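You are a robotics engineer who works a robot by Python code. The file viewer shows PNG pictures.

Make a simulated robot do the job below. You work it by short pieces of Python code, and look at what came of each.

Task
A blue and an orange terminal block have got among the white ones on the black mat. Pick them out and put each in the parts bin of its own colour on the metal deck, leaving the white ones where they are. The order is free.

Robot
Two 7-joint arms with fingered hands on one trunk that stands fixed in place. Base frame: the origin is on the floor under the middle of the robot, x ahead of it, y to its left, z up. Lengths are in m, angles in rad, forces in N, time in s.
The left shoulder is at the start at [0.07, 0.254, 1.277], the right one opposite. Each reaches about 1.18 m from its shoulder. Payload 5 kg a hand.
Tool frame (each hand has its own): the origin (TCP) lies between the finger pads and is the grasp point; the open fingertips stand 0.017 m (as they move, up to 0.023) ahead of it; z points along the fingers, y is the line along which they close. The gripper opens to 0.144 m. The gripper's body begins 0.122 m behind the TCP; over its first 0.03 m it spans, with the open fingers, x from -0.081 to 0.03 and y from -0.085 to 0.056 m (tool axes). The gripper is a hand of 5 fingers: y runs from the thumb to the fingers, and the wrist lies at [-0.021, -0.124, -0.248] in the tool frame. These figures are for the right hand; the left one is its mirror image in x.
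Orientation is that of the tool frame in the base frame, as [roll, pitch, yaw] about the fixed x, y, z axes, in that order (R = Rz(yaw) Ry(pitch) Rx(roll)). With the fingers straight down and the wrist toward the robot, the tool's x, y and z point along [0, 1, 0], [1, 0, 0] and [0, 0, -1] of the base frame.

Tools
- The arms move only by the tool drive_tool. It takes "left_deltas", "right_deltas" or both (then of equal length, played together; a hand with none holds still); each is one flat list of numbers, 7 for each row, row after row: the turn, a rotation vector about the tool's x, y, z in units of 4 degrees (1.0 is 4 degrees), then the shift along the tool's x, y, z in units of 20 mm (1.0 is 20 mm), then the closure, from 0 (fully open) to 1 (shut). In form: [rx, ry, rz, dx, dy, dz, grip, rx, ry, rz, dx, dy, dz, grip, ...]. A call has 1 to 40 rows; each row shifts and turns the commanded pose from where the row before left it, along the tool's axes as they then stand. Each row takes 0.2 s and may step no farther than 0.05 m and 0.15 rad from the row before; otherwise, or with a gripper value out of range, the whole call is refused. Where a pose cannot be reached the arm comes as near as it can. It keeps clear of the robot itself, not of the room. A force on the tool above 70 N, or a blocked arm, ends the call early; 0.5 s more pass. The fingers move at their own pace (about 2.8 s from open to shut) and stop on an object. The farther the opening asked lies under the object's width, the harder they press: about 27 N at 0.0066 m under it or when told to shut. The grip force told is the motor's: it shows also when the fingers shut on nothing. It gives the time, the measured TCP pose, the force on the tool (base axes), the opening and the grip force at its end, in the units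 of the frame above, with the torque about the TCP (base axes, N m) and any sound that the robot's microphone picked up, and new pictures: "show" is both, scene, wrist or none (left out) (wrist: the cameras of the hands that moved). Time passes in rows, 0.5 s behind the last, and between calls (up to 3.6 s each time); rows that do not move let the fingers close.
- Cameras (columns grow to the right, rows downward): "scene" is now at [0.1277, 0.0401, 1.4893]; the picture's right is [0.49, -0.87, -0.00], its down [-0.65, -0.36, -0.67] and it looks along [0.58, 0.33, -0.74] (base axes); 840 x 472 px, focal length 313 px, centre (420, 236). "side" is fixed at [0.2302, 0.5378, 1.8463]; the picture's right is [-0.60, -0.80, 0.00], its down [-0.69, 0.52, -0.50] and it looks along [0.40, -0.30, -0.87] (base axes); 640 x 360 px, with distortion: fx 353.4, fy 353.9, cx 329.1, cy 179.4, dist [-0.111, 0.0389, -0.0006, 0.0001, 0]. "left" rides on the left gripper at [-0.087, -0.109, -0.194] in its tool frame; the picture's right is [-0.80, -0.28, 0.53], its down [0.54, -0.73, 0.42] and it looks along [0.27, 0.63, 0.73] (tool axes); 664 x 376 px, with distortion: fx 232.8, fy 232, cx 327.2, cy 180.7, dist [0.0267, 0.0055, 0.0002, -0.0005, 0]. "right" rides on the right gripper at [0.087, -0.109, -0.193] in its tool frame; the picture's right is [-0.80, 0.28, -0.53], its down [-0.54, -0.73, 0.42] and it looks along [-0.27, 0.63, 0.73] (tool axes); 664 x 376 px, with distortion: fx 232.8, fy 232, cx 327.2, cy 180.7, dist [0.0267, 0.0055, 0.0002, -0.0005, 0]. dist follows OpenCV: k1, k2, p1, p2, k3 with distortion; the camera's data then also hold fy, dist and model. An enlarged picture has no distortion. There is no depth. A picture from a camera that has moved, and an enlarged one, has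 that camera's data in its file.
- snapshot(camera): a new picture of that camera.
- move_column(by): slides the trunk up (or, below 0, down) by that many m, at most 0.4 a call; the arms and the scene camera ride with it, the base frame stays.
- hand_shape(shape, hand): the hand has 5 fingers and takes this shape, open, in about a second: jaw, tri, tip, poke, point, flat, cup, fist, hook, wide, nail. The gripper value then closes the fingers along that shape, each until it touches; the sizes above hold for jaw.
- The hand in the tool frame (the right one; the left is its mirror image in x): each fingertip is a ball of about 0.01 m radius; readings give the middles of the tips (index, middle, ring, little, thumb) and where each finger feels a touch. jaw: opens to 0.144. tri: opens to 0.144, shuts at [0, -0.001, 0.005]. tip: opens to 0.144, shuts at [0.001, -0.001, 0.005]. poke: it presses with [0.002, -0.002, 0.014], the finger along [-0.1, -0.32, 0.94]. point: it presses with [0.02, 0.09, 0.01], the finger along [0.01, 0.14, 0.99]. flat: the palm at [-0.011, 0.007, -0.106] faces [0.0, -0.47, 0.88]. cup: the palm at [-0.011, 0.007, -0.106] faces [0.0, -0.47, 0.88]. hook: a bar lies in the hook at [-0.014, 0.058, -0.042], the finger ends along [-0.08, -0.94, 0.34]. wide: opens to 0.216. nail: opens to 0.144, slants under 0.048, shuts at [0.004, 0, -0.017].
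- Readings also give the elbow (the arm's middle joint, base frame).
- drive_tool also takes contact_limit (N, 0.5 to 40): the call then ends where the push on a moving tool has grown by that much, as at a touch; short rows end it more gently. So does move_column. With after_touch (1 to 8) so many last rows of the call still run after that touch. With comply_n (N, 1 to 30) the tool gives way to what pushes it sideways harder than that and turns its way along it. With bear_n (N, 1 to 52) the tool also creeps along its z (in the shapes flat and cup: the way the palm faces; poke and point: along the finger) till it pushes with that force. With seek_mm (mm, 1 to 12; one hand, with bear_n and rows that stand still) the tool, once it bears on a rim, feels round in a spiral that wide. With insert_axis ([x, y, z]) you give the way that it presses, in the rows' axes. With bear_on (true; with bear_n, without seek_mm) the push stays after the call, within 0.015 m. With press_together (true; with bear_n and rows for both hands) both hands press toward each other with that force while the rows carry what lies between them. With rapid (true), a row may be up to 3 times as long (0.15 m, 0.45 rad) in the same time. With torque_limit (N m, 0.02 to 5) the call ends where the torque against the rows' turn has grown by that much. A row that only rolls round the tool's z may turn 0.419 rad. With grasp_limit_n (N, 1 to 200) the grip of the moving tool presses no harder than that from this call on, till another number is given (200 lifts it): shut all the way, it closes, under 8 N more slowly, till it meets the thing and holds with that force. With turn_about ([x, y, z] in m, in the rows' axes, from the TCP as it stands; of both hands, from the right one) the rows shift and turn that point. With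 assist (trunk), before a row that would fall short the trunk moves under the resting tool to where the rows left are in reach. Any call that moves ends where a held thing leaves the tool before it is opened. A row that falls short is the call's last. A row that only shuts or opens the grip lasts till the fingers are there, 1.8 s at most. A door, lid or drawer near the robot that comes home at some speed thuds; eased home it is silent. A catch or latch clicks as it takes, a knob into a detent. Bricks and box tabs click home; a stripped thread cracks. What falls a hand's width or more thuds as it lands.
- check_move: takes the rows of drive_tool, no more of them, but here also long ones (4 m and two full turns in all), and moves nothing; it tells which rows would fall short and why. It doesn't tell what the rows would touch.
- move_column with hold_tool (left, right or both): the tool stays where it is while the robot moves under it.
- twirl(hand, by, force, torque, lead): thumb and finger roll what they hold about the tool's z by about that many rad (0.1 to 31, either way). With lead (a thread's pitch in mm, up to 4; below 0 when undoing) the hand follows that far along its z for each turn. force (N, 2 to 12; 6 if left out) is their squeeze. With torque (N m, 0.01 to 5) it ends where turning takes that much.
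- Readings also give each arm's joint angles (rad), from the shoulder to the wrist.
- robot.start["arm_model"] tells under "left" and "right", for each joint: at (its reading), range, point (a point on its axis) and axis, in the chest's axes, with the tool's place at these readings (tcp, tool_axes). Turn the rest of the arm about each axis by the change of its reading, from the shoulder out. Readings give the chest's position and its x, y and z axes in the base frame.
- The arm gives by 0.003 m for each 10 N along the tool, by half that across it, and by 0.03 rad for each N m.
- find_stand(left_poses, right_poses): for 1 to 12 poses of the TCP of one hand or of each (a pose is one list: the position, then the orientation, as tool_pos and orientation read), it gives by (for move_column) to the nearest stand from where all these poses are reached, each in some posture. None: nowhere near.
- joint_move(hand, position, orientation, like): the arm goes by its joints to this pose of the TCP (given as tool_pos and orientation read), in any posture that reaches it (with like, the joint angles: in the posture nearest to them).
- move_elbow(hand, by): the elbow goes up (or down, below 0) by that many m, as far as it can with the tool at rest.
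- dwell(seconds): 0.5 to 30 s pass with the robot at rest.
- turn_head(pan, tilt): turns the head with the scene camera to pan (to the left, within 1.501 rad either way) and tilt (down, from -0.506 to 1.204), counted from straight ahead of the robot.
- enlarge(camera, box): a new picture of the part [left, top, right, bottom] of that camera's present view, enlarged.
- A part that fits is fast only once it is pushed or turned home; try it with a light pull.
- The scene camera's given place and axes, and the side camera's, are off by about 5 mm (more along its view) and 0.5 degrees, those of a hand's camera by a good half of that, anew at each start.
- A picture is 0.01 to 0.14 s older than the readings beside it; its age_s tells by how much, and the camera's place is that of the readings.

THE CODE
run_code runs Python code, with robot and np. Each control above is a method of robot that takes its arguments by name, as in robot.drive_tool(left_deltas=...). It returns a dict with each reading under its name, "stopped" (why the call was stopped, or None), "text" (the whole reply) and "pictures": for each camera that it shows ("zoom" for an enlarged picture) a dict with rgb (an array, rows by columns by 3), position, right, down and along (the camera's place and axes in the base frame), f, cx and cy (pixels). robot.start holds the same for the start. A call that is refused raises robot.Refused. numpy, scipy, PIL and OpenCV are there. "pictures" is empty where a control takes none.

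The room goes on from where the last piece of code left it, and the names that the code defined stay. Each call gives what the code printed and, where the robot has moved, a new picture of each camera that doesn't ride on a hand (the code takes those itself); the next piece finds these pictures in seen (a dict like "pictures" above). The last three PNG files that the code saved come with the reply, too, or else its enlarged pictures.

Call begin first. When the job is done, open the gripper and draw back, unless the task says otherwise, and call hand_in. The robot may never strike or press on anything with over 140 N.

Request:
begin()

```text
The code runs in /workdir/runs/start0.
time: 0.0
left_tool_pos: [0.5151, 0.5767, 1.1136]
left_orientation: [-3.141, 0.001, 1.569]
left_wrist_force: [-0.4, 0.3, 0.3]
left_wrist_torque: [-0.03, -0.01, 0.02]
left_grip_width: 0.1438
left_gripper_force: 0.1
left_shape: jaw
left_fingertips: [[-0.0091, 0.081, 0.0043], [0.0171, 0.0819, 0.0058], [0.0391, 0.0827, 0.0], [0.0613, 0.08, -0.0256], [-0.0002, -0.0829, 0.0025]]
left_joint angles: [-0.175, 1.108, 0.757, 2.194, 1.251, -1.655, 0.278]
left_elbow: [0.062, 0.6807, 1.0896]
right_tool_pos: [0.8102, -0.5232, 1.2183]
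right_orientation: [-3.139, 0.0, 1.57]
right_wrist_force: [0.1, -0.7, 0.1]
right_wrist_torque: [-0.04, 0.0, 0.02]
right_grip_width: 0.1439
right_gripper_force: 0.1
right_shape: jaw
right_fingertips: [[0.0094, 0.0809, 0.0047], [-0.0152, 0.0822, 0.0056], [-0.0395, 0.0831, 0.0002], [-0.0615, 0.0795, -0.0263], [-0.0007, -0.0831, 0.0028]]
right_joint angles: [1.131, 0.867, -0.375, 1.518, 0.941, -1.724, 0.201]
right_elbow: [0.3702, -0.6056, 1.1747]
trunk travel left (down, up): [-0.375, 0.565]
chest position: [0.0064, 0.0006, 1.2772]
chest axes: [[1.0, 0.0, -0.0044], [0.0, 1.0, -0.0004], [0.0044, 0.0004, 1.0]]
head pan, tilt: [0.508, 0.833]
at 0 s; pictures: scene, side
```

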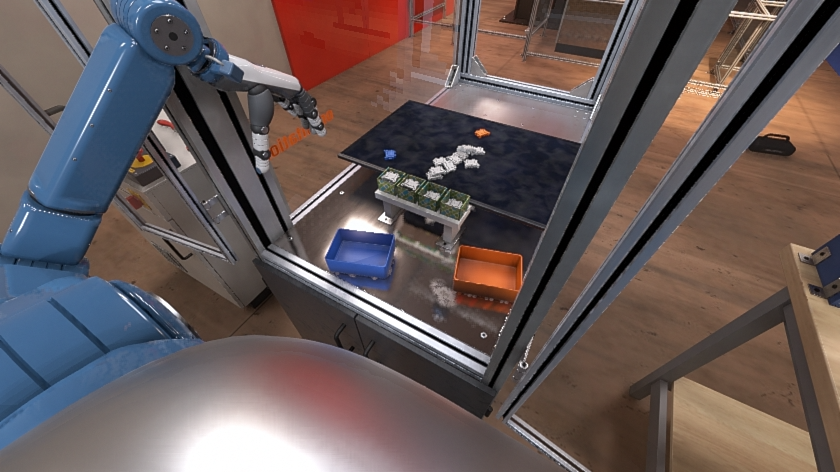

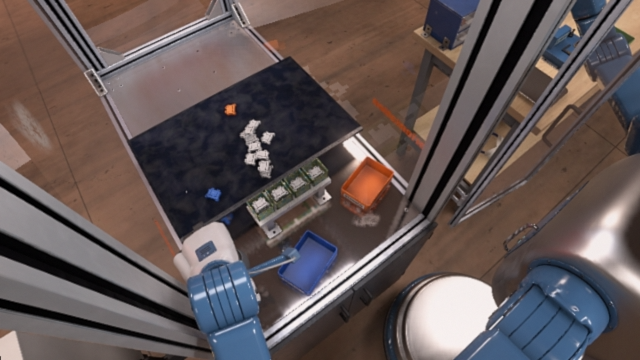

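```python
from PIL import Image
import cv2
print(robot.start.keys())
for k,v in robot.start['pictures'].items():
    print(k,{a:(b if a!='rgb' else b.shape) for a,b in v.items()})
print(robot.start['arm_model'])
z1=robot.enlarge(camera='scene',box=[320,90,600,320])
z2=robot.enlarge(camera='side',box=[130,50,410,310])
Image.fromarray(z1['pictures']['zoom']['rgb']).save('z1.png')
Image.fromarray(z2['pictures']['zoom']['rgb']).save('z2.png')
l=robot.snapshot(camera='left')
Image.fromarray(l['pictures']['left']['rgb']).save('l.png')
print(z1['text'])
print({a:(b if a!='rgb' else b.shape) for a,b in z1['pictures']['zoom'].items()})
print({a:(b if a!='rgb' else b.shape) for a,b in l['pictures']['left'].items()})
```

```text
dict_keys(['stopped', 'text', 'time', 'left_tool_pos', 'left_orientation', 'left_wrist_force', 'left_wrist_torque', 'left_grip_width', 'left_gripper_force', 'left_shape', 'left_fingertips', 'left_joint angles', 'left_elbow', 'right_tool_pos', 'right_orientation', 'right_wrist_force', 'right_wrist_torque', 'right_grip_width', 'right_gripper_force', 'right_shape', 'right_fingertips', 'right_joint angles', 'right_elbow', 'trunk travel left (down, up)', 'chest position', 'chest axes', 'head pan, tilt', 'pictures', 'arm_model'])
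scene {'position': array([0.1277, 0.0401, 1.4893]), 'right': array([ 0.4856, -0.8742, -0.0018]), 'down': array([-0.6498, -0.3596, -0.6697]), 'along': array([ 0.5848,  0.3264, -0.7426]), 'f': 313.4, 'cx': 420.0, 'cy': 236.0, 'age_s': 0.106, 'rgb': (472, 840, 3)}
right {'position': array([ 0.701 , -0.4374,  1.4109]), 'right': array([ 0.2855, -0.7956,  0.5343]), 'down': array([-0.7268, -0.5432, -0.4205]), 'along': array([ 0.6248, -0.2683, -0.7333]), 'f': 232.8, 'cx': 327.2, 'cy': 180.7, 'fy': 232.0, 'dist': array([ 0.0267,  0.0055,  0.0002, -0.0005,  0.    ]), 'model': 'radial', 'age_s': 0.131, 'rgb': (376, 664, 3)}
left {'position': array([0.4068, 0.4882, 1.3073]), 'right': array([-0.2825, -0.7972, -0.5336]), 'down': array([-0.7266,  0.541 , -0.4236]), 'along': array([ 0.6264,  0.268 , -0.732 ]), 'f': 232.8, 'cx': 327.2, 'cy': 180.7, 'fy': 232.0, 'dist': array([ 0.0267,  0.0055,  0.0002, -0.0005,  0.    ]), 'model': 'radial', 'age_s': 0.102, 'rgb': (376, 664, 3)}
side {'position': array([0.2302, 0.5378, 1.8463]), 'right': array([-0.6045, -0.7966,  0.    ]), 'down': array([-0.6916,  0.5248, -0.4963]), 'along': array([ 0.3954, -0.3   , -0.8681]), 'f': 353.4, 'cx': 329.1, 'cy': 179.4, 'fy': 353.9, 'dist': array([-1.11e-01,  3.89e-02, -6.00e-04,  1.00e-04,  0.00e+00]), 'model': 'radial', 'age_s': 0.105, 'rgb': (360, 640, 3)}
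{'left': {'at': [-0.17523, 1.10794, 0.758, 2.1937, 1.25053, -1.65405, 0.27716], 'range': [[-1.15192, 2.96706], [-0.40143, 2.56563], [-2.56563, 2.56563], [0.03491, 2.51327], [-2.86234, 2.86234], [-2.00713, 2.00713], [-3.00197, 3.00197]], 'point': [[0.0644, 0.1712, 0.0008], [0.0644, 0.2532, 0.0008], [0.0537, 0.3789, -0.0609], [0.0577, 0.6829, -0.1879], [0.1705, 0.677, -0.1009], [0.3793, 0.5968, 0.0896], [0.4127, 0.5968, 0.0459]], 'axis': [[0.0, -1.0, -0.0004], [0.9854, 0.0001, -0.1701], [0.0759, -0.895, 0.4396], [0.567, -0.3239, -0.7574], [-0.7105, 0.2729, -0.6486], [-0.2171, -0.9618, -0.1669], [-0.608, -0.0005, 0.794]], 'slides': [False, False, False, False, False, False, False], 'tcp': [0.5055, 0.5756, -0.1577], 'tool_axes': [[-0.0001, 1.0, 0.0006], [1.0, 0.0001, 0.0077], [0.0077, 0.0006, -1.0]]}, 'right': {'at': [1.13097, 0.86743, -0.37525, 1.51826, 0.94091, -1.72473, 0.20036], 'range': [[-1.15192, 2.96706], [-0.40143, 2.56563], [-2.56563, 2.56563], [0.03491, 2.51327], [-2.86234, 2.86234], [-2.00713, 2.00713], [-3.00197, 3.00197]], 'point': [[0.0644, -0.1722, 0.0007], [0.0644, -0.2542, 0.0006], [0.1467, -0.3613, -0.0377], [0.3615, -0.6028, -0.1017], [0.4744, -0.6028, -0.0144], [0.6729, -0.5451, 0.1943], [0.7063, -0.5451, 0.1507]], 'axis': [[0.0, -1.0, -0.0004], [-0.4218, 0.0004, -0.9067], [0.5865, -0.7625, -0.2731], [-0.4888, -0.6021, 0.6313], [0.6757, 0.1964, 0.7105], [0.1579, -0.98, 0.1207], [0.6079, 0.0001, -0.794]], 'slides': [False, False, False, False, False, False, False], 'tcp': [0.7991, -0.5238, -0.0529], 'tool_axes': [[0.0, 1.0, 0.0002], [1.0, 0.0, 0.0077], [0.0077, 0.0002, -1.0]]}}
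2.05 times; it has an f, cx and cy of its own
{'position': array([0.1277, 0.0401, 1.4893]), 'right': array([ 0.4856, -0.8742, -0.0018]), 'down': array([-0.6498, -0.3596, -0.6697]), 'along': array([ 0.5848,  0.3264, -0.7426]), 'f': 643.1, 'cx': 337.9, 'cy': 299.6, 'age_s': 0.106, 'rgb': (472, 840, 3)}
{'position': array([0.4068, 0.4882, 1.3073]), 'right': array([-0.2825, -0.7972, -0.5336]), 'down': array([-0.7266,  0.541 , -0.4236]), 'along': array([ 0.6264,  0.268 , -0.732 ]), 'f': 232.8, 'cx': 327.2, 'cy': 180.7, 'fy': 232.0, 'dist': array([ 0.0267,  0.0055,  0.0002, -0.0005,  0.    ]), 'model': 'radial', 'age_s': 0.102, 'rgb': (376, 664, 3)}
at 0 s; pictures: z1.png, z2.png, l.png
```

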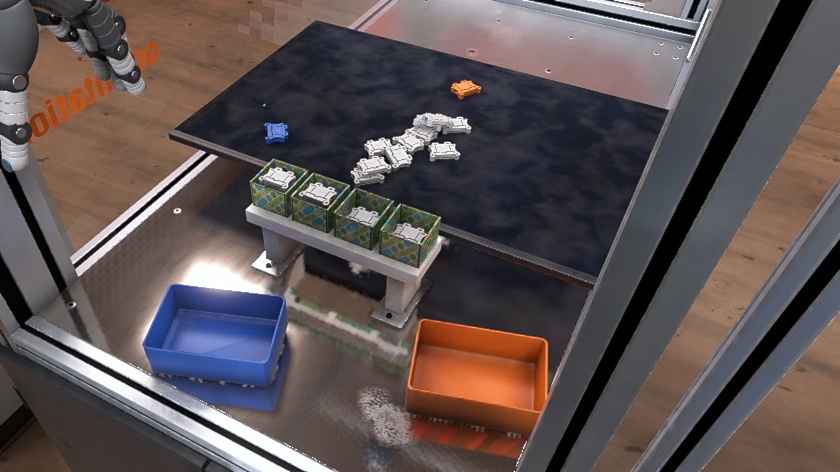

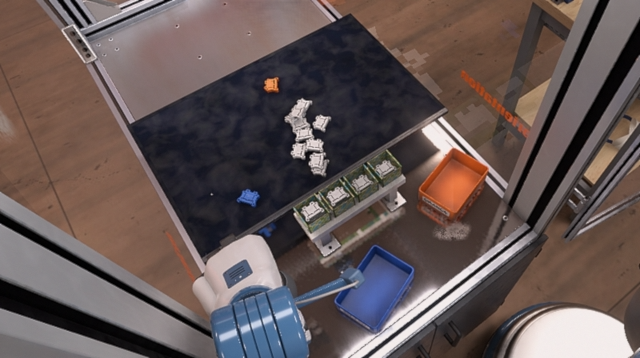

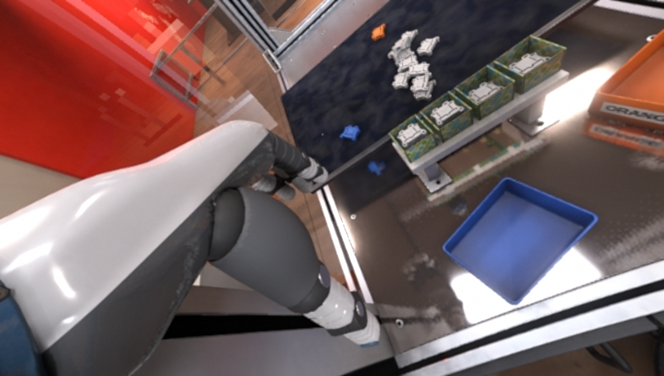

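```python
def ray(c,u,v):
    fy=c.get('fy',c['f'])
    if 'dist' in c:
        K=np.array([[c['f'],0,c['cx']],[0,fy,c['cy']],[0,0,1.]])
        p=cv2.undistortPoints(np.array([[[u,v]]],float),K,np.array(c['dist'],float))[0,0]
    else: p=[(u-c['cx'])/c['f'],(v-c['cy'])/fy]
    d=np.array(c['right'])*p[0]+np.array(c['down'])*p[1]+np.array(c['along'])
    return np.array(c['position'],float),d/np.linalg.norm(d)
def tri(*obs):
    A=np.zeros((3,3));b=np.zeros(3);rs=[]
    for c,u,v in obs:
        o,d=ray(c,u,v);M=np.eye(3)-np.outer(d,d);A+=M;b+=M@o;rs.append((o,M))
    p=np.linalg.solve(A,b)
    return p.round(4),[round(float(np.linalg.norm(M@(p-o))),4) for o,M in rs]
def onz(c,u,v,z):
    o,d=ray(c,u,v);return (o+d*(z-o[2])/d[2]).round(4)
def proj(c,P):
    P=np.atleast_2d(P)-np.array(c['position'])
    X=np.stack([P@c['right'],P@c['down'],P@c['along']],1)
    K=np.array([[c['f'],0,c['cx']],[0,c.get('fy',c['f']),c['cy']],[0,0,1.]])
    return cv2.projectPoints(X,np.zeros(3),np.zeros(3),K,np.array(c.get('dist',np.zeros(5)),float))[0][:,0]
Z1=z1['pictures']['zoom'];Z2=z2['pictures']['zoom'];L=l['pictures']['left']
SC=robot.start['pictures']['scene'];SD=robot.start['pictures']['side']
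print(Z2['rgb'].shape)
print('blue',tri((Z1,276,131),(Z2,248,197),(L,350,131)))
print('orange',tri((Z1,465,88),(Z2,272,85),(L,378,32)))
print('mat near left',tri((Z1,169,132),(Z2,204,259)))
print('mat far left',tri((Z1,316,20),(Z2,130,124),(L,282,94)))
print('blue bin',tri((Z1,171,285),(Z2,375,245)),tri((Z1,285,297),(Z2,414,269)),tri((Z1,271,365),(Z2,376,332)),tri((Z1,143,346),(Z2,335,303)))
print('blue bin',tri((Z1,171,285),(L,443,247)),tri((Z1,285,297),(L,506,178)),tri((Z1,271,365),(L,598,216)),tri((Z1,143,346),(L,516,303)))
print('orange bin',tri((Z1,420,320),(Z2,419,191)),tri((Z1,547,338),(Z2,452,149)))
for nm,box in [('a',[370,135,410,175]),('b',[462,115,502,150])]:
    z=robot.enlarge(camera='scene',box=box);Image.fromarray(z['pictures']['zoom']['rgb']).save(nm+'.png')
Image.fromarray(robot.start['pictures']['right']['rgb']).save('r.png')
```

```text
(358, 640, 3)
blue (array([0.8075, 0.5257, 0.9426]), [0.0021, 0.0017, 0.0033])
orange (array([1.0644, 0.3266, 0.9379]), [0.0038, 0.0034, 0.004])
mat near left (array([0.7315, 0.6631, 0.945 ]), [0.0024, 0.0024])
mat far left (array([1.1552, 0.6591, 0.941 ]), [0.0029, 0.0032, 0.0047])
blue bin (array([0.4772, 0.3982, 1.026 ]), [0.0423, 0.0423]) (array([0.477 , 0.3265, 0.9773]), [0.0287, 0.0287]) (array([0.4971, 0.4165, 0.7502]), [0.0626, 0.0626]) (array([0.491 , 0.5045, 0.8381]), [0.0387, 0.0387])
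blue bin (array([0.5117, 0.4978, 0.8974]), [0.0016, 0.0016]) (array([0.564 , 0.362 , 0.8945]), [0.0034, 0.0034]) (array([0.4712, 0.3229, 0.8892]), [0.0031, 0.0031]) (array([0.4174, 0.4623, 0.9003]), [0.0017, 0.0017])
orange bin (array([0.6151, 0.1992, 0.8931]), [0.001, 0.001]) (array([0.6625, 0.0582, 0.8891]), [0.0042, 0.0042])
at 0 s; pictures: a.png, b.png, r.png
```

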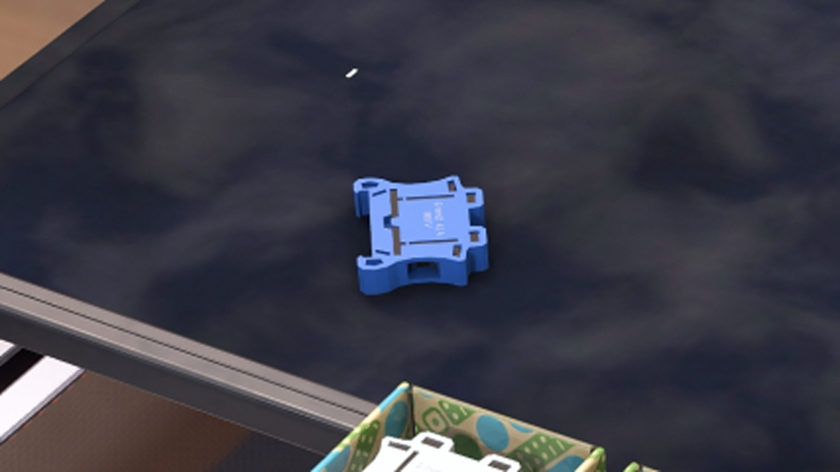

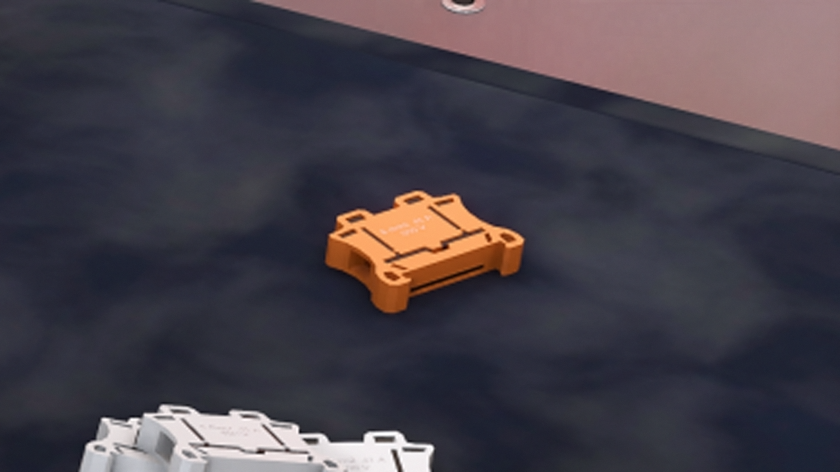

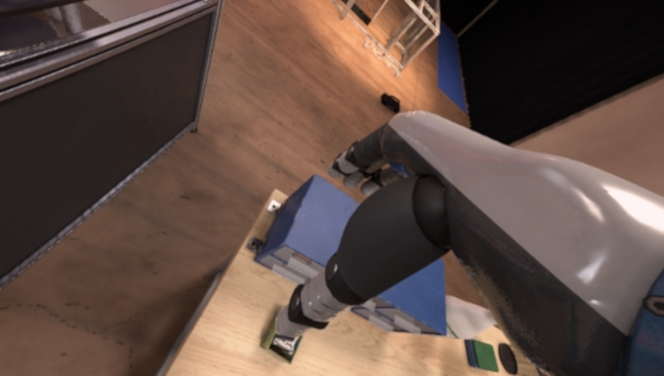

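```python
def sv(p,n): Image.fromarray(p['rgb']).save(n+'.png')
h1=robot.turn_head(pan=0.6,tilt=0.2);H1=h1['pictures']['scene'];sv(H1,'h1')
h2=robot.turn_head(pan=0.6,tilt=-0.45);H2=h2['pictures']['scene'];sv(H2,'h2')
h3=robot.turn_head(pan=1.1,tilt=0.5);H3=h3['pictures']['scene'];sv(H3,'h3')
h4=robot.turn_head(pan=0.5,tilt=0.7)
for h in (H1,H2,H3):print({a:b for a,b in h.items() if a!='rgb'})
```

```text
{'position': array([0.1365, 0.055 , 1.5474]), 'right': array([ 0.5635, -0.8261, -0.0021]), 'down': array([-0.17  , -0.1134, -0.9789]), 'along': array([ 0.8084,  0.5519, -0.2044]), 'f': 313.4, 'cx': 420.0, 'cy': 236.0, 'age_s': 0.123}
{'position': array([0.1175, 0.0421, 1.6049]), 'right': array([ 0.5654, -0.8248, -0.0022]), 'down': array([ 0.354 ,  0.245 , -0.9026]), 'along': array([0.745 , 0.5095, 0.4305]), 'f': 313.4, 'cx': 420.0, 'cy': 236.0, 'age_s': 0.116}
{'position': array([0.0993, 0.0843, 1.5188]), 'right': array([ 0.8908, -0.4543, -0.0037]), 'down': array([-0.2219, -0.428 , -0.8761]), 'along': array([ 0.3965,  0.7813, -0.4821]), 'f': 313.4, 'cx': 420.0, 'cy': 236.0, 'age_s': 0.109}
at 6 s; pictures: scene, side, h1.png, h2.png, h3.png
```

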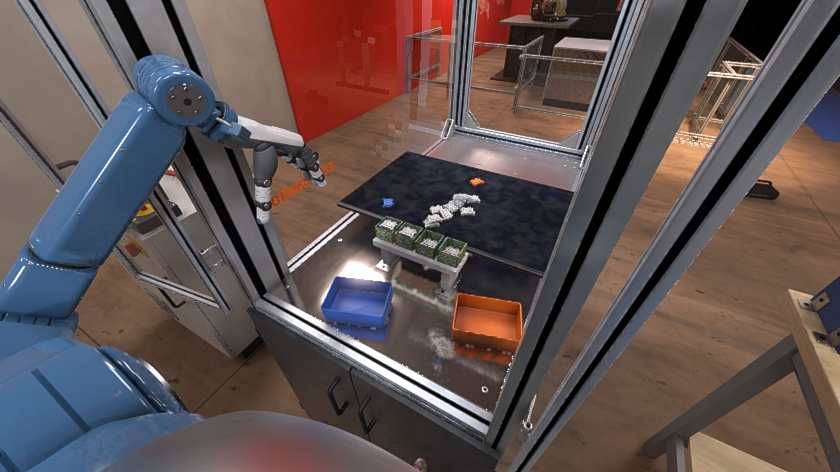

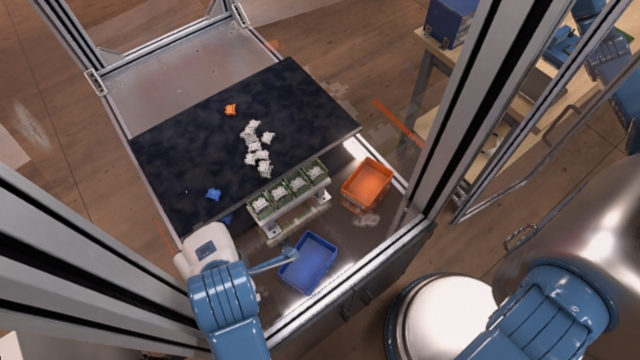

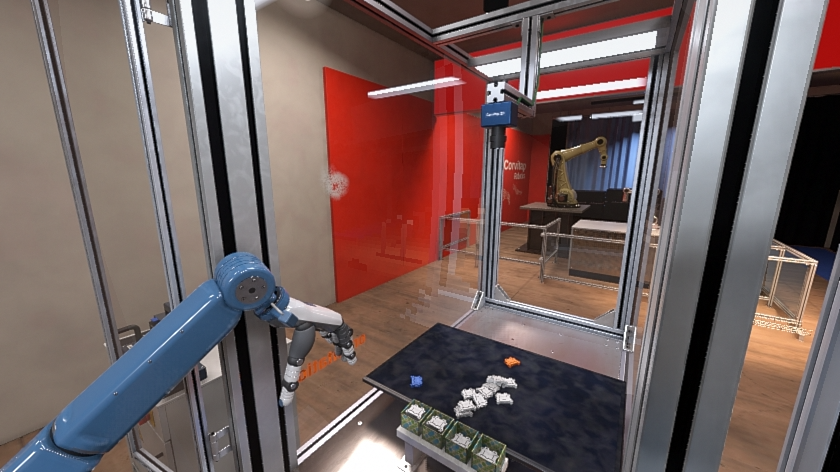

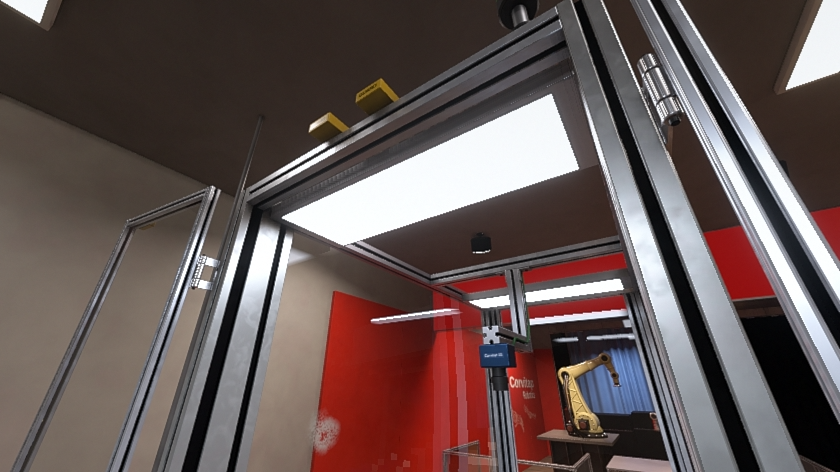

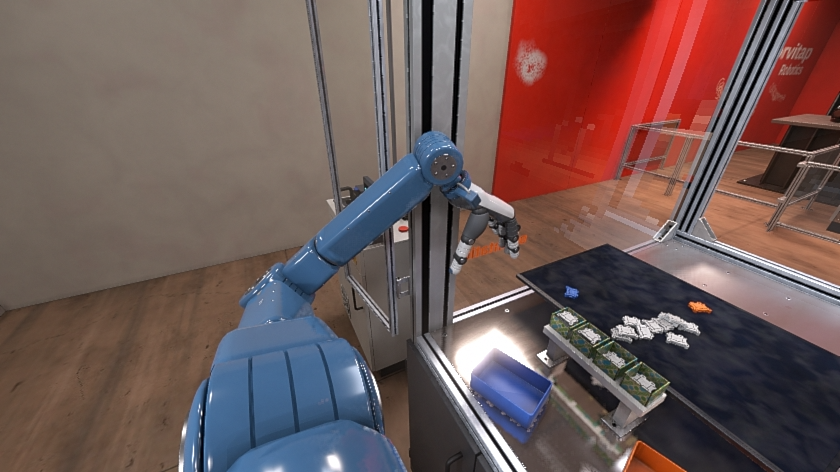

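```python
print('hang cam bottom',tri((H1,498,148),(H2,499,391)))
print('hang cam box',tri((H1,482,104),(H2,479,346)))
# front sill
print('sill left inner',tri((SC,266,249),(H3,425,335)))
for n,c,u,v in [('SC sill L',SC,266,249),('SC sill L outer',SC,256,259),('SC sill R',SC,489,364),('SC sill R outer',SC,483,382),('SC postL in',SC,300,258),('H3 post base',H3,425,335),('H3 post base in',H3,452,333),('H3 post outer',H3,409,340),('side R post',SD,425,218),('side R post',SD,409,207),('L post',L,395,368),('H3 door bottom',H3,397,333),('H3 door b2',H3,345,270)]:
    print(n,[list(onz(c,u,v,z)) for z in (0.85,0.88,0.91)])
a=robot.enlarge(camera='side',box=[0,100,360,360]);sv(a['pictures']['zoom'],'a')
a=robot.enlarge(camera='side',box=[300,0,640,260]);sv(a['pictures']['zoom'],'b')
h5=robot.turn_head(pan=0.9,tilt=0.9);H5=h5['pictures']['scene'];sv(H5,'h5')
```

```text
hang cam bottom (array([0.789 , 0.3059, 1.5939]), [0.0031, 0.0031])
hang cam box (array([0.7725, 0.3362, 1.6807]), [0.0013, 0.0013])
sill left inner (array([0.3574, 0.5705, 0.9399]), [0.0017, 0.0017])
SC sill L [[np.float64(0.3929), np.float64(0.6558), np.float64(0.85)], [np.float64(0.3805), np.float64(0.6269), np.float64(0.88)], [np.float64(0.368), np.float64(0.598), np.float64(0.91)]]
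SC sill L outer [[np.float64(0.3565), np.float64(0.6525), np.float64(0.85)], [np.float64(0.3457), np.float64(0.6237), np.float64(0.88)], [np.float64(0.335), np.float64(0.595), np.float64(0.91)]]
SC sill R [[np.float64(0.3958), np.float64(0.032), np.float64(0.85)], [np.float64(0.3832), np.float64(0.0323), np.float64(0.88)], [np.float64(0.3707), np.float64(0.0327), np.float64(0.91)]]
SC sill R outer [[np.float64(0.3578), np.float64(0.0299), np.float64(0.85)], [np.float64(0.347), np.float64(0.0304), np.float64(0.88)], [np.float64(0.3362), np.float64(0.0308), np.float64(0.91)]]
SC postL in [[np.float64(0.414), np.float64(0.5554), np.float64(0.85)], [np.float64(0.4005), np.float64(0.5312), np.float64(0.88)], [np.float64(0.3871), np.float64(0.507), np.float64(0.91)]]
H3 post base [[np.float64(0.3995), np.float64(0.6473), np.float64(0.85)], [np.float64(0.386), np.float64(0.622), np.float64(0.88)], [np.float64(0.3725), np.float64(0.5968), np.float64(0.91)]]
H3 post base in [[np.float64(0.4709), np.float64(0.6189), np.float64(0.85)], [np.float64(0.4543), np.float64(0.5949), np.float64(0.88)], [np.float64(0.4376), np.float64(0.571), np.float64(0.91)]]
H3 post outer [[np.float64(0.3517), np.float64(0.6514), np.float64(0.85)], [np.float64(0.3404), np.float64(0.626), np.float64(0.88)], [np.float64(0.329), np.float64(0.6005), np.float64(0.91)]]
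side R post [[np.float64(0.396), np.float64(0.0407), np.float64(0.85)], [np.float64(0.3911), np.float64(0.0557), np.float64(0.88)], [np.float64(0.3861), np.float64(0.0706), np.float64(0.91)]]
side R post [[np.float64(0.4538), np.float64(0.0545), np.float64(0.85)], [np.float64(0.447), np.float64(0.069), np.float64(0.88)], [np.float64(0.4403), np.float64(0.0836), np.float64(0.91)]]
L post [[np.float64(0.3962), np.float64(0.6637), np.float64(0.85)], [np.float64(0.3969), np.float64(0.6522), np.float64(0.88)], [np.float64(0.3976), np.float64(0.6407), np.float64(0.91)]]
H3 door bottom [[np.float64(0.3324), np.float64(0.6902), np.float64(0.85)], [np.float64(0.3219), np.float64(0.663), np.float64(0.88)], [np.float64(0.3115), np.float64(0.6358), np.float64(0.91)]]
H3 door b2 [[np.float64(0.2841), np.float64(1.0634), np.float64(0.85)], [np.float64(0.2758), np.float64(1.0194), np.float64(0.88)], [np.float64(0.2675), np.float64(0.9755), np.float64(0.91)]]
at 7 s; pictures: scene, side, a.png, b.png, h5.png
```

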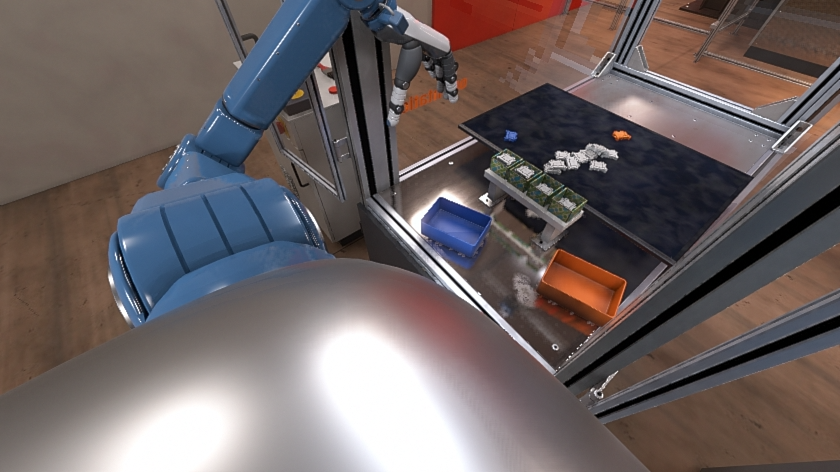

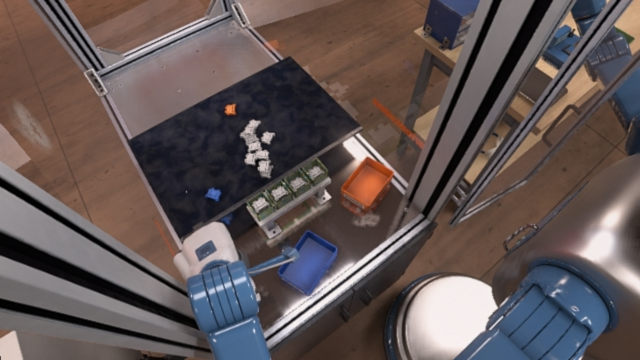

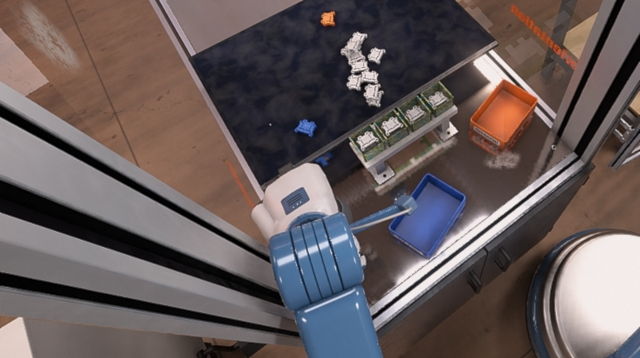

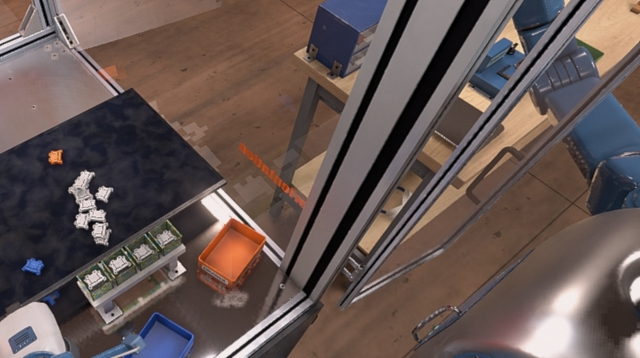

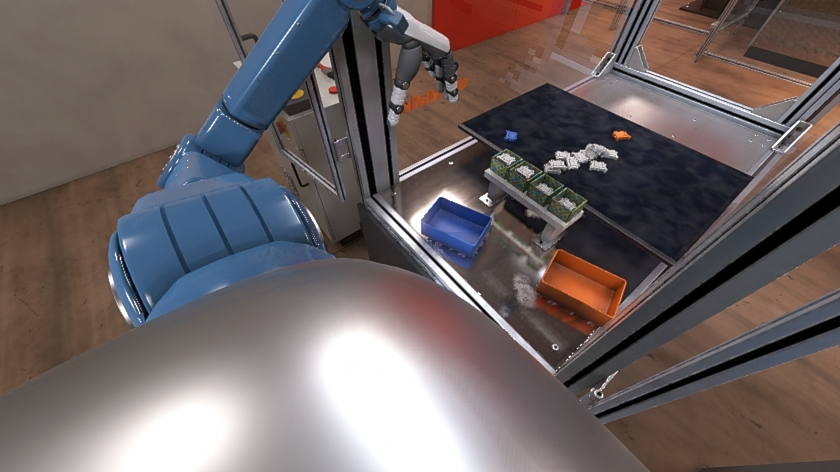

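```python
np.set_printoptions(precision=4,suppress=True,linewidth=160)
from scipy.spatial.transform import Rotation as Rot
def az(c,u,v):
    o,d=ray(c,u,v);return o[:2],round(float(np.degrees(np.arctan2(d[1],d[0]))),1)
for u in (409,422,432,447,458,468): print('H3',u,az(H3,u,60))
for u in (185,196,213,240,248,256): print('H1',u,az(H1,u,40))
for v in (163,200,212,240,255,268,290): print('SD',v,az(SD,3,v))
for u in (640,672,700,722,740,770): print('H1 R',u,az(H1,u,400))
for u in (478,490,505,520,540,550,570): print('SD R',u,az(SD,u,20))
AM=robot.start['arm_model']['left']
def fk(q,chest=None,full=False):
    cp,ca=chest if chest is not None else CH
    R=np.eye(3);t=np.zeros(3);pts=[]
    for i in range(7):
        p=np.array(AM['point'][i]);a=np.array(AM['axis'][i]);a=a/np.linalg.norm(a)
        pts.append(R@p+t)
        Ri=Rot.from_rotvec(a*(q[i]-AM['at'][i])).as_matrix()
        t=R@(p-Ri@p)+t;R=R@Ri
    tcp=R@np.array(AM['tcp'])+t;Rt=R@np.array(AM['tool_axes']).T
    C=np.array(ca).T
    if full: return np.array([C@p+cp for p in pts+[tcp]])
    return C@tcp+cp,C@Rt
CH=(np.array(h5['chest position']),np.array(h5['chest axes']))
q0=np.array(h5['left_joint angles'])
print(fk(q0),fk(q0,full=True))
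print(h5['text'])
```

```text
H3 409 (array([0.0993, 0.0843]), 64.7)
H3 422 (array([0.0993, 0.0843]), 62.7)
H3 432 (array([0.0993, 0.0843]), 61.1)
H3 447 (array([0.0993, 0.0843]), 58.7)
H3 458 (array([0.0993, 0.0843]), 56.9)
H3 468 (array([0.0993, 0.0843]), 55.4)
H1 185 (array([0.1365, 0.055 ]), 68.4)
H1 196 (array([0.1365, 0.055 ]), 67.1)
H1 213 (array([0.1365, 0.055 ]), 65.1)
H1 240 (array([0.1365, 0.055 ]), 61.7)
H1 248 (array([0.1365, 0.055 ]), 60.6)
H1 256 (array([0.1365, 0.055 ]), 59.6)
SD 163 (array([0.2302, 0.5378]), 24.3)
SD 200 (array([0.2302, 0.5378]), 28.9)
SD 212 (array([0.2302, 0.5378]), 30.4)
SD 240 (array([0.2302, 0.5378]), 34.2)
SD 255 (array([0.2302, 0.5378]), 36.3)
SD 268 (array([0.2302, 0.5378]), 38.2)
SD 290 (array([0.2302, 0.5378]), 41.4)
H1 R 640 (array([0.1365, 0.055 ]), -4.5)
H1 R 672 (array([0.1365, 0.055 ]), -8.3)
H1 R 700 (array([0.1365, 0.055 ]), -11.4)
H1 R 722 (array([0.1365, 0.055 ]), -13.5)
H1 R 740 (array([0.1365, 0.055 ]), -15.2)
H1 R 770 (array([0.1365, 0.055 ]), -17.7)
SD R 478 (array([0.2302, 0.5378]), -63.1)
SD R 490 (array([0.2302, 0.5378]), -64.9)
SD R 505 (array([0.2302, 0.5378]), -67.1)
SD R 520 (array([0.2302, 0.5378]), -69.2)
SD R 540 (array([0.2302, 0.5378]), -71.9)
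SD R 550 (array([0.2302, 0.5378]), -73.2)
SD R 570 (array([0.2302, 0.5378]), -75.7)
(array([0.5117, 0.5763, 1.117 ]), array([[-0.0003,  1.    ,  0.0021],
       [ 1.    ,  0.0004,  0.    ],
       [ 0.    ,  0.0021, -1.    ]])) [[0.0708 0.1718 1.2776]
 [0.0708 0.2538 1.2776]
 [0.0599 0.3796 1.2162]
 [0.0635 0.6838 1.0896]
 [0.1769 0.6778 1.1759]
 [0.3869 0.5976 1.3649]
 [0.4201 0.5975 1.3211]
 [0.5117 0.5763 1.117 ]]
time: 7.2
left_tool_pos: [0.5155, 0.5766, 1.1135]
left_orientation: [-3.141, 0.001, 1.569]
left_wrist_force: [-0.2, -0.1, -1.1]
left_wrist_torque: [0.0, -0.02, 0.01]
left_grip_width: 0.1438
left_gripper_force: 0.1
left_shape: jaw
left_fingertips: [[-0.0091, 0.081, 0.0043], [0.0171, 0.0819, 0.0058], [0.0391, 0.0827, 0.0], [0.0613, 0.08, -0.0256], [-0.0002, -0.0829, 0.0025]]
left_joint angles: [-0.175, 1.11, 0.756, 2.192, 1.251, -1.653, 0.278]
left_elbow: [0.0617, 0.6838, 1.0878]
right_tool_pos: [0.81, -0.523, 1.2183]
right_orientation: [-3.139, 0.002, 1.57]
right_wrist_force: [0.1, 0.0, -0.6]
right_wrist_torque: [0.02, 0.01, 0.0]
right_grip_width: 0.1439
right_gripper_force: 0.0
right_shape: jaw
right_fingertips: [[0.0094, 0.0809, 0.0047], [-0.0152, 0.0822, 0.0056], [-0.0395, 0.0831, 0.0002], [-0.0615, 0.0795, -0.0263], [-0.0007, -0.0831, 0.0028]]
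right_joint angles: [1.131, 0.867, -0.375, 1.518, 0.941, -1.726, 0.201]
right_elbow: [0.3702, -0.6056, 1.1747]
trunk travel left (down, up): [-0.375, 0.565]
chest position: [0.0064, 0.0006, 1.2772]
chest axes: [[1.0, 0.0, -0.0044], [0.0, 1.0, -0.0004], [0.0044, 0.0004, 1.0]]
head pan, tilt: [0.899, 0.899]
at 7 s; pictures: none, as the robot has not moved
```

```python
from scipy.optimize import least_squares
RNG=np.array(AM['range'])
def Rdown(yaw_deg,tilt=0):
    # yaw: direction of the tool's y in the base plane
    return Rot.from_euler('z',yaw_deg,degrees=True).as_matrix()@np.array([[0,1,0],[1,0,0],[0,0,-1.]]).T@Rot.from_euler('x',tilt,degrees=True).as_matrix()
def ik(p,R,q0,q3=None,chest=None):
    def f(q):
        t,Rt=fk(q,chest)
        e=np.r_[t-p,0.3*Rot.from_matrix(R.T@Rt).as_rotvec()]
        return np.r_[e,(q[2]-q3)*0.1] if q3 is not None else np.r_[e,1e-3*(q-q0)]
    s=least_squares(f,np.clip(q0,RNG[:,0]+.03,RNG[:,1]-.03),bounds=(RNG[:,0]+.02,RNG[:,1]-.02))
    return s.x,np.linalg.norm(s.fun[:6])
POSTS=[(0.39,0.49,0.655,0.75),(0.39,0.49,-0.06,0.03)]
def clear(q,chest=None):
    P=fk(q,chest,True)
    S=np.vstack([np.linspace(P[i],P[i+1],12) for i in range(1,7)])
    out=[]
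    for x0,x1,y0,y1 in POSTS:
        dx=np.maximum(0,np.maximum(x0-S[:,0],S[:,0]-x1));dy=np.maximum(0,np.maximum(y0-S[:,1],S[:,1]-y1))
        out.append(round(float(np.hypot(dx,dy).min()),3))
    return out
print(clear(q0))
for nm,p,yaw in [('blue',[0.8075,0.5257,0.945],0),('orange',[1.064,0.327,0.945],0),('bbin',[0.492,0.411,0.88],0),('obin',[0.59,0.11,0.88],-40)]:
    print(nm)
    for q3 in (-1.5,-1,-0.5,0,0.4,0.8,1.2,1.6):
        q,e=ik(np.array(p),Rdown(yaw),q0,q3)
        print(q3,q.round(2),round(e,4),fk(q,full=True)[3].round(2),clear(q))
h=robot.turn_head(pan=0.5,tilt=0.6);S0=h['pictures']['scene']
for nm,P in [('a',[0.8075,0.5257,0.94]),('b',[1.064,0.327,0.94])]:
    u,v=proj(S0,P)[0]
    z=robot.enlarge(camera='scene',box=[int(u-30),int(v-17),int(u+30),int(v+17)])['pictures']['zoom'];sv(z,nm);globals()['Z'+nm]=z
```

```text
[0.055, 0.39]
blue
-1.5 [ 1.38  1.19 -1.5   1.58  1.2  -0.88  0.51] 0.0 [0.27 0.68 1.24] [0.0, 0.39]
-1 [ 1.01  1.15 -1.    1.58  1.1  -1.03  0.43] 0.0 [0.27 0.67 1.18] [0.002, 0.39]
-0.5 [ 0.71  0.99 -0.5   1.58  0.94 -1.22  0.29] 0.0 [0.27 0.63 1.09] [0.027, 0.39]
0 [ 0.58  0.63 -0.    1.58  0.63 -1.51  0.  ] 0.0 [0.31 0.53 0.98] [0.107, 0.39]
0.4 [ 0.66  0.23  0.4   1.58  0.21 -1.69 -0.39] 0.0 [0.37 0.38 0.94] [0.189, 0.326]
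0.8 [ 0.88 -0.08  0.8   1.58 -0.22 -1.68 -0.8 ] 0.0 [0.45 0.24 1.  ] [0.221, 0.211]
1.2 [ 1.16 -0.26  1.2   1.58 -0.57 -1.55 -1.13] 0.0 [0.5  0.17 1.1 ] [0.221, 0.136]
1.6 [ 1.46 -0.31  1.6   1.58 -0.83 -1.34 -1.37] 0.0 [0.52 0.15 1.22] [0.221, 0.12]
orange
-1.5 [ 1.45  0.41 -1.5   0.63  1.32 -0.87  0.29] 0.0 [0.51 0.41 1.23] [0.249, 0.324]
-1 [ 1.31  0.36 -1.    0.63  0.92 -1.    0.21] 0.0 [0.51 0.39 1.18] [0.263, 0.316]
-0.5 [ 1.21  0.26 -0.5   0.63  0.52 -1.11  0.07] 0.0 [0.51 0.36 1.15] [0.298, 0.295]
0 [ 1.17  0.11 -0.    0.63  0.11 -1.16 -0.1 ] 0.0 [0.51 0.31 1.13] [0.349, 0.261]
0.4 [ 1.2  -0.01  0.4   0.63 -0.23 -1.15 -0.25] 0.0 [0.52 0.26 1.14] [0.391, 0.229]
0.8 [ 1.27 -0.11  0.8   0.63 -0.57 -1.1  -0.38] 0.0 [0.52 0.23 1.16] [0.422, 0.199]
1.2 [ 1.37 -0.17  1.2   0.63 -0.9  -1.01 -0.49] 0.0 [0.53 0.21 1.2 ] [0.438, 0.178]
1.6 [ 1.48 -0.19  1.6   0.63 -1.23 -0.9  -0.56] 0.0 [0.54 0.2  1.24] [0.442, 0.172]
bbin
-1.5 [ 1.03  1.62 -1.5   2.44  0.59 -0.91  1.18] 0.0 [0.08 0.72 1.27] [0.16, 0.381]
-1 [ 0.52  1.63 -1.    2.44  0.58 -0.89  1.22] 0.0 [0.09 0.72 1.29] [0.158, 0.381]
-0.5 [-0.02  1.68 -0.5   2.44  0.55 -0.85  1.3 ] 0.0 [0.1  0.72 1.31] [0.154, 0.381]
0 [-0.45  1.57 -0.    2.43  0.6  -0.98  1.19] 0.0149 [0.1  0.72 1.26] [0.154, 0.373]
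0.4 [-0.13  0.34  0.4   2.44  0.52 -1.72  0.01] 0.0 [0.04 0.42 0.84] [0.223, 0.381]
0.8 [ 0.31 -0.33  0.8   2.44  0.02 -1.97 -0.84] 0.0 [0.23 0.12 0.86] [0.223, 0.185]
1.2 [ 0.41 -0.38  0.93  2.42 -0.01 -1.99 -0.98] 0.0136 [0.27 0.11 0.88] [0.207, 0.145]
1.6 [ 0.45 -0.38  1.01  2.4   0.02 -1.99 -1.03] 0.0298 [0.28 0.11 0.88] [0.19, 0.133]
obin
-1.5 [ 1.18  0.94 -1.5   2.22  0.83 -0.99  0.72] 0.0 [0.35 0.61 1.16] [0.057, 0.128]
-1 [ 0.75  0.85 -1.    2.22  0.81 -1.22  0.49] 0.0 [0.31 0.58 1.05] [0.105, 0.128]
-0.5 [ 0.38  0.53 -0.5   2.22  0.68 -1.53  0.15] 0.0 [0.25 0.47 0.91] [0.227, 0.128]
0 [ 0.19 -0.2  -0.    2.22  0.22 -1.9  -0.59] 0.0 [0.19 0.16 0.83] [0.449, 0.128]
0.4 [ 0.22 -0.38  0.14  2.21  0.1  -1.94 -0.8 ] 0.0095 [0.2  0.08 0.86] [0.437, 0.115]
0.8 [ 0.23 -0.38  0.19  2.2   0.14 -1.96 -0.82] 0.0226 [0.21 0.09 0.86] [0.42, 0.119]
1.2 [ 0.25 -0.38  0.24  2.19  0.17 -1.98 -0.84] 0.0358 [0.21 0.09 0.86] [0.404, 0.122]
1.6 [ 0.26 -0.38  0.29  2.18  0.21 -1.99 -0.87] 0.0482 [0.22 0.09 0.86] [0.388, 0.126]
at 8 s; pictures: scene, side, a.png, b.png
```

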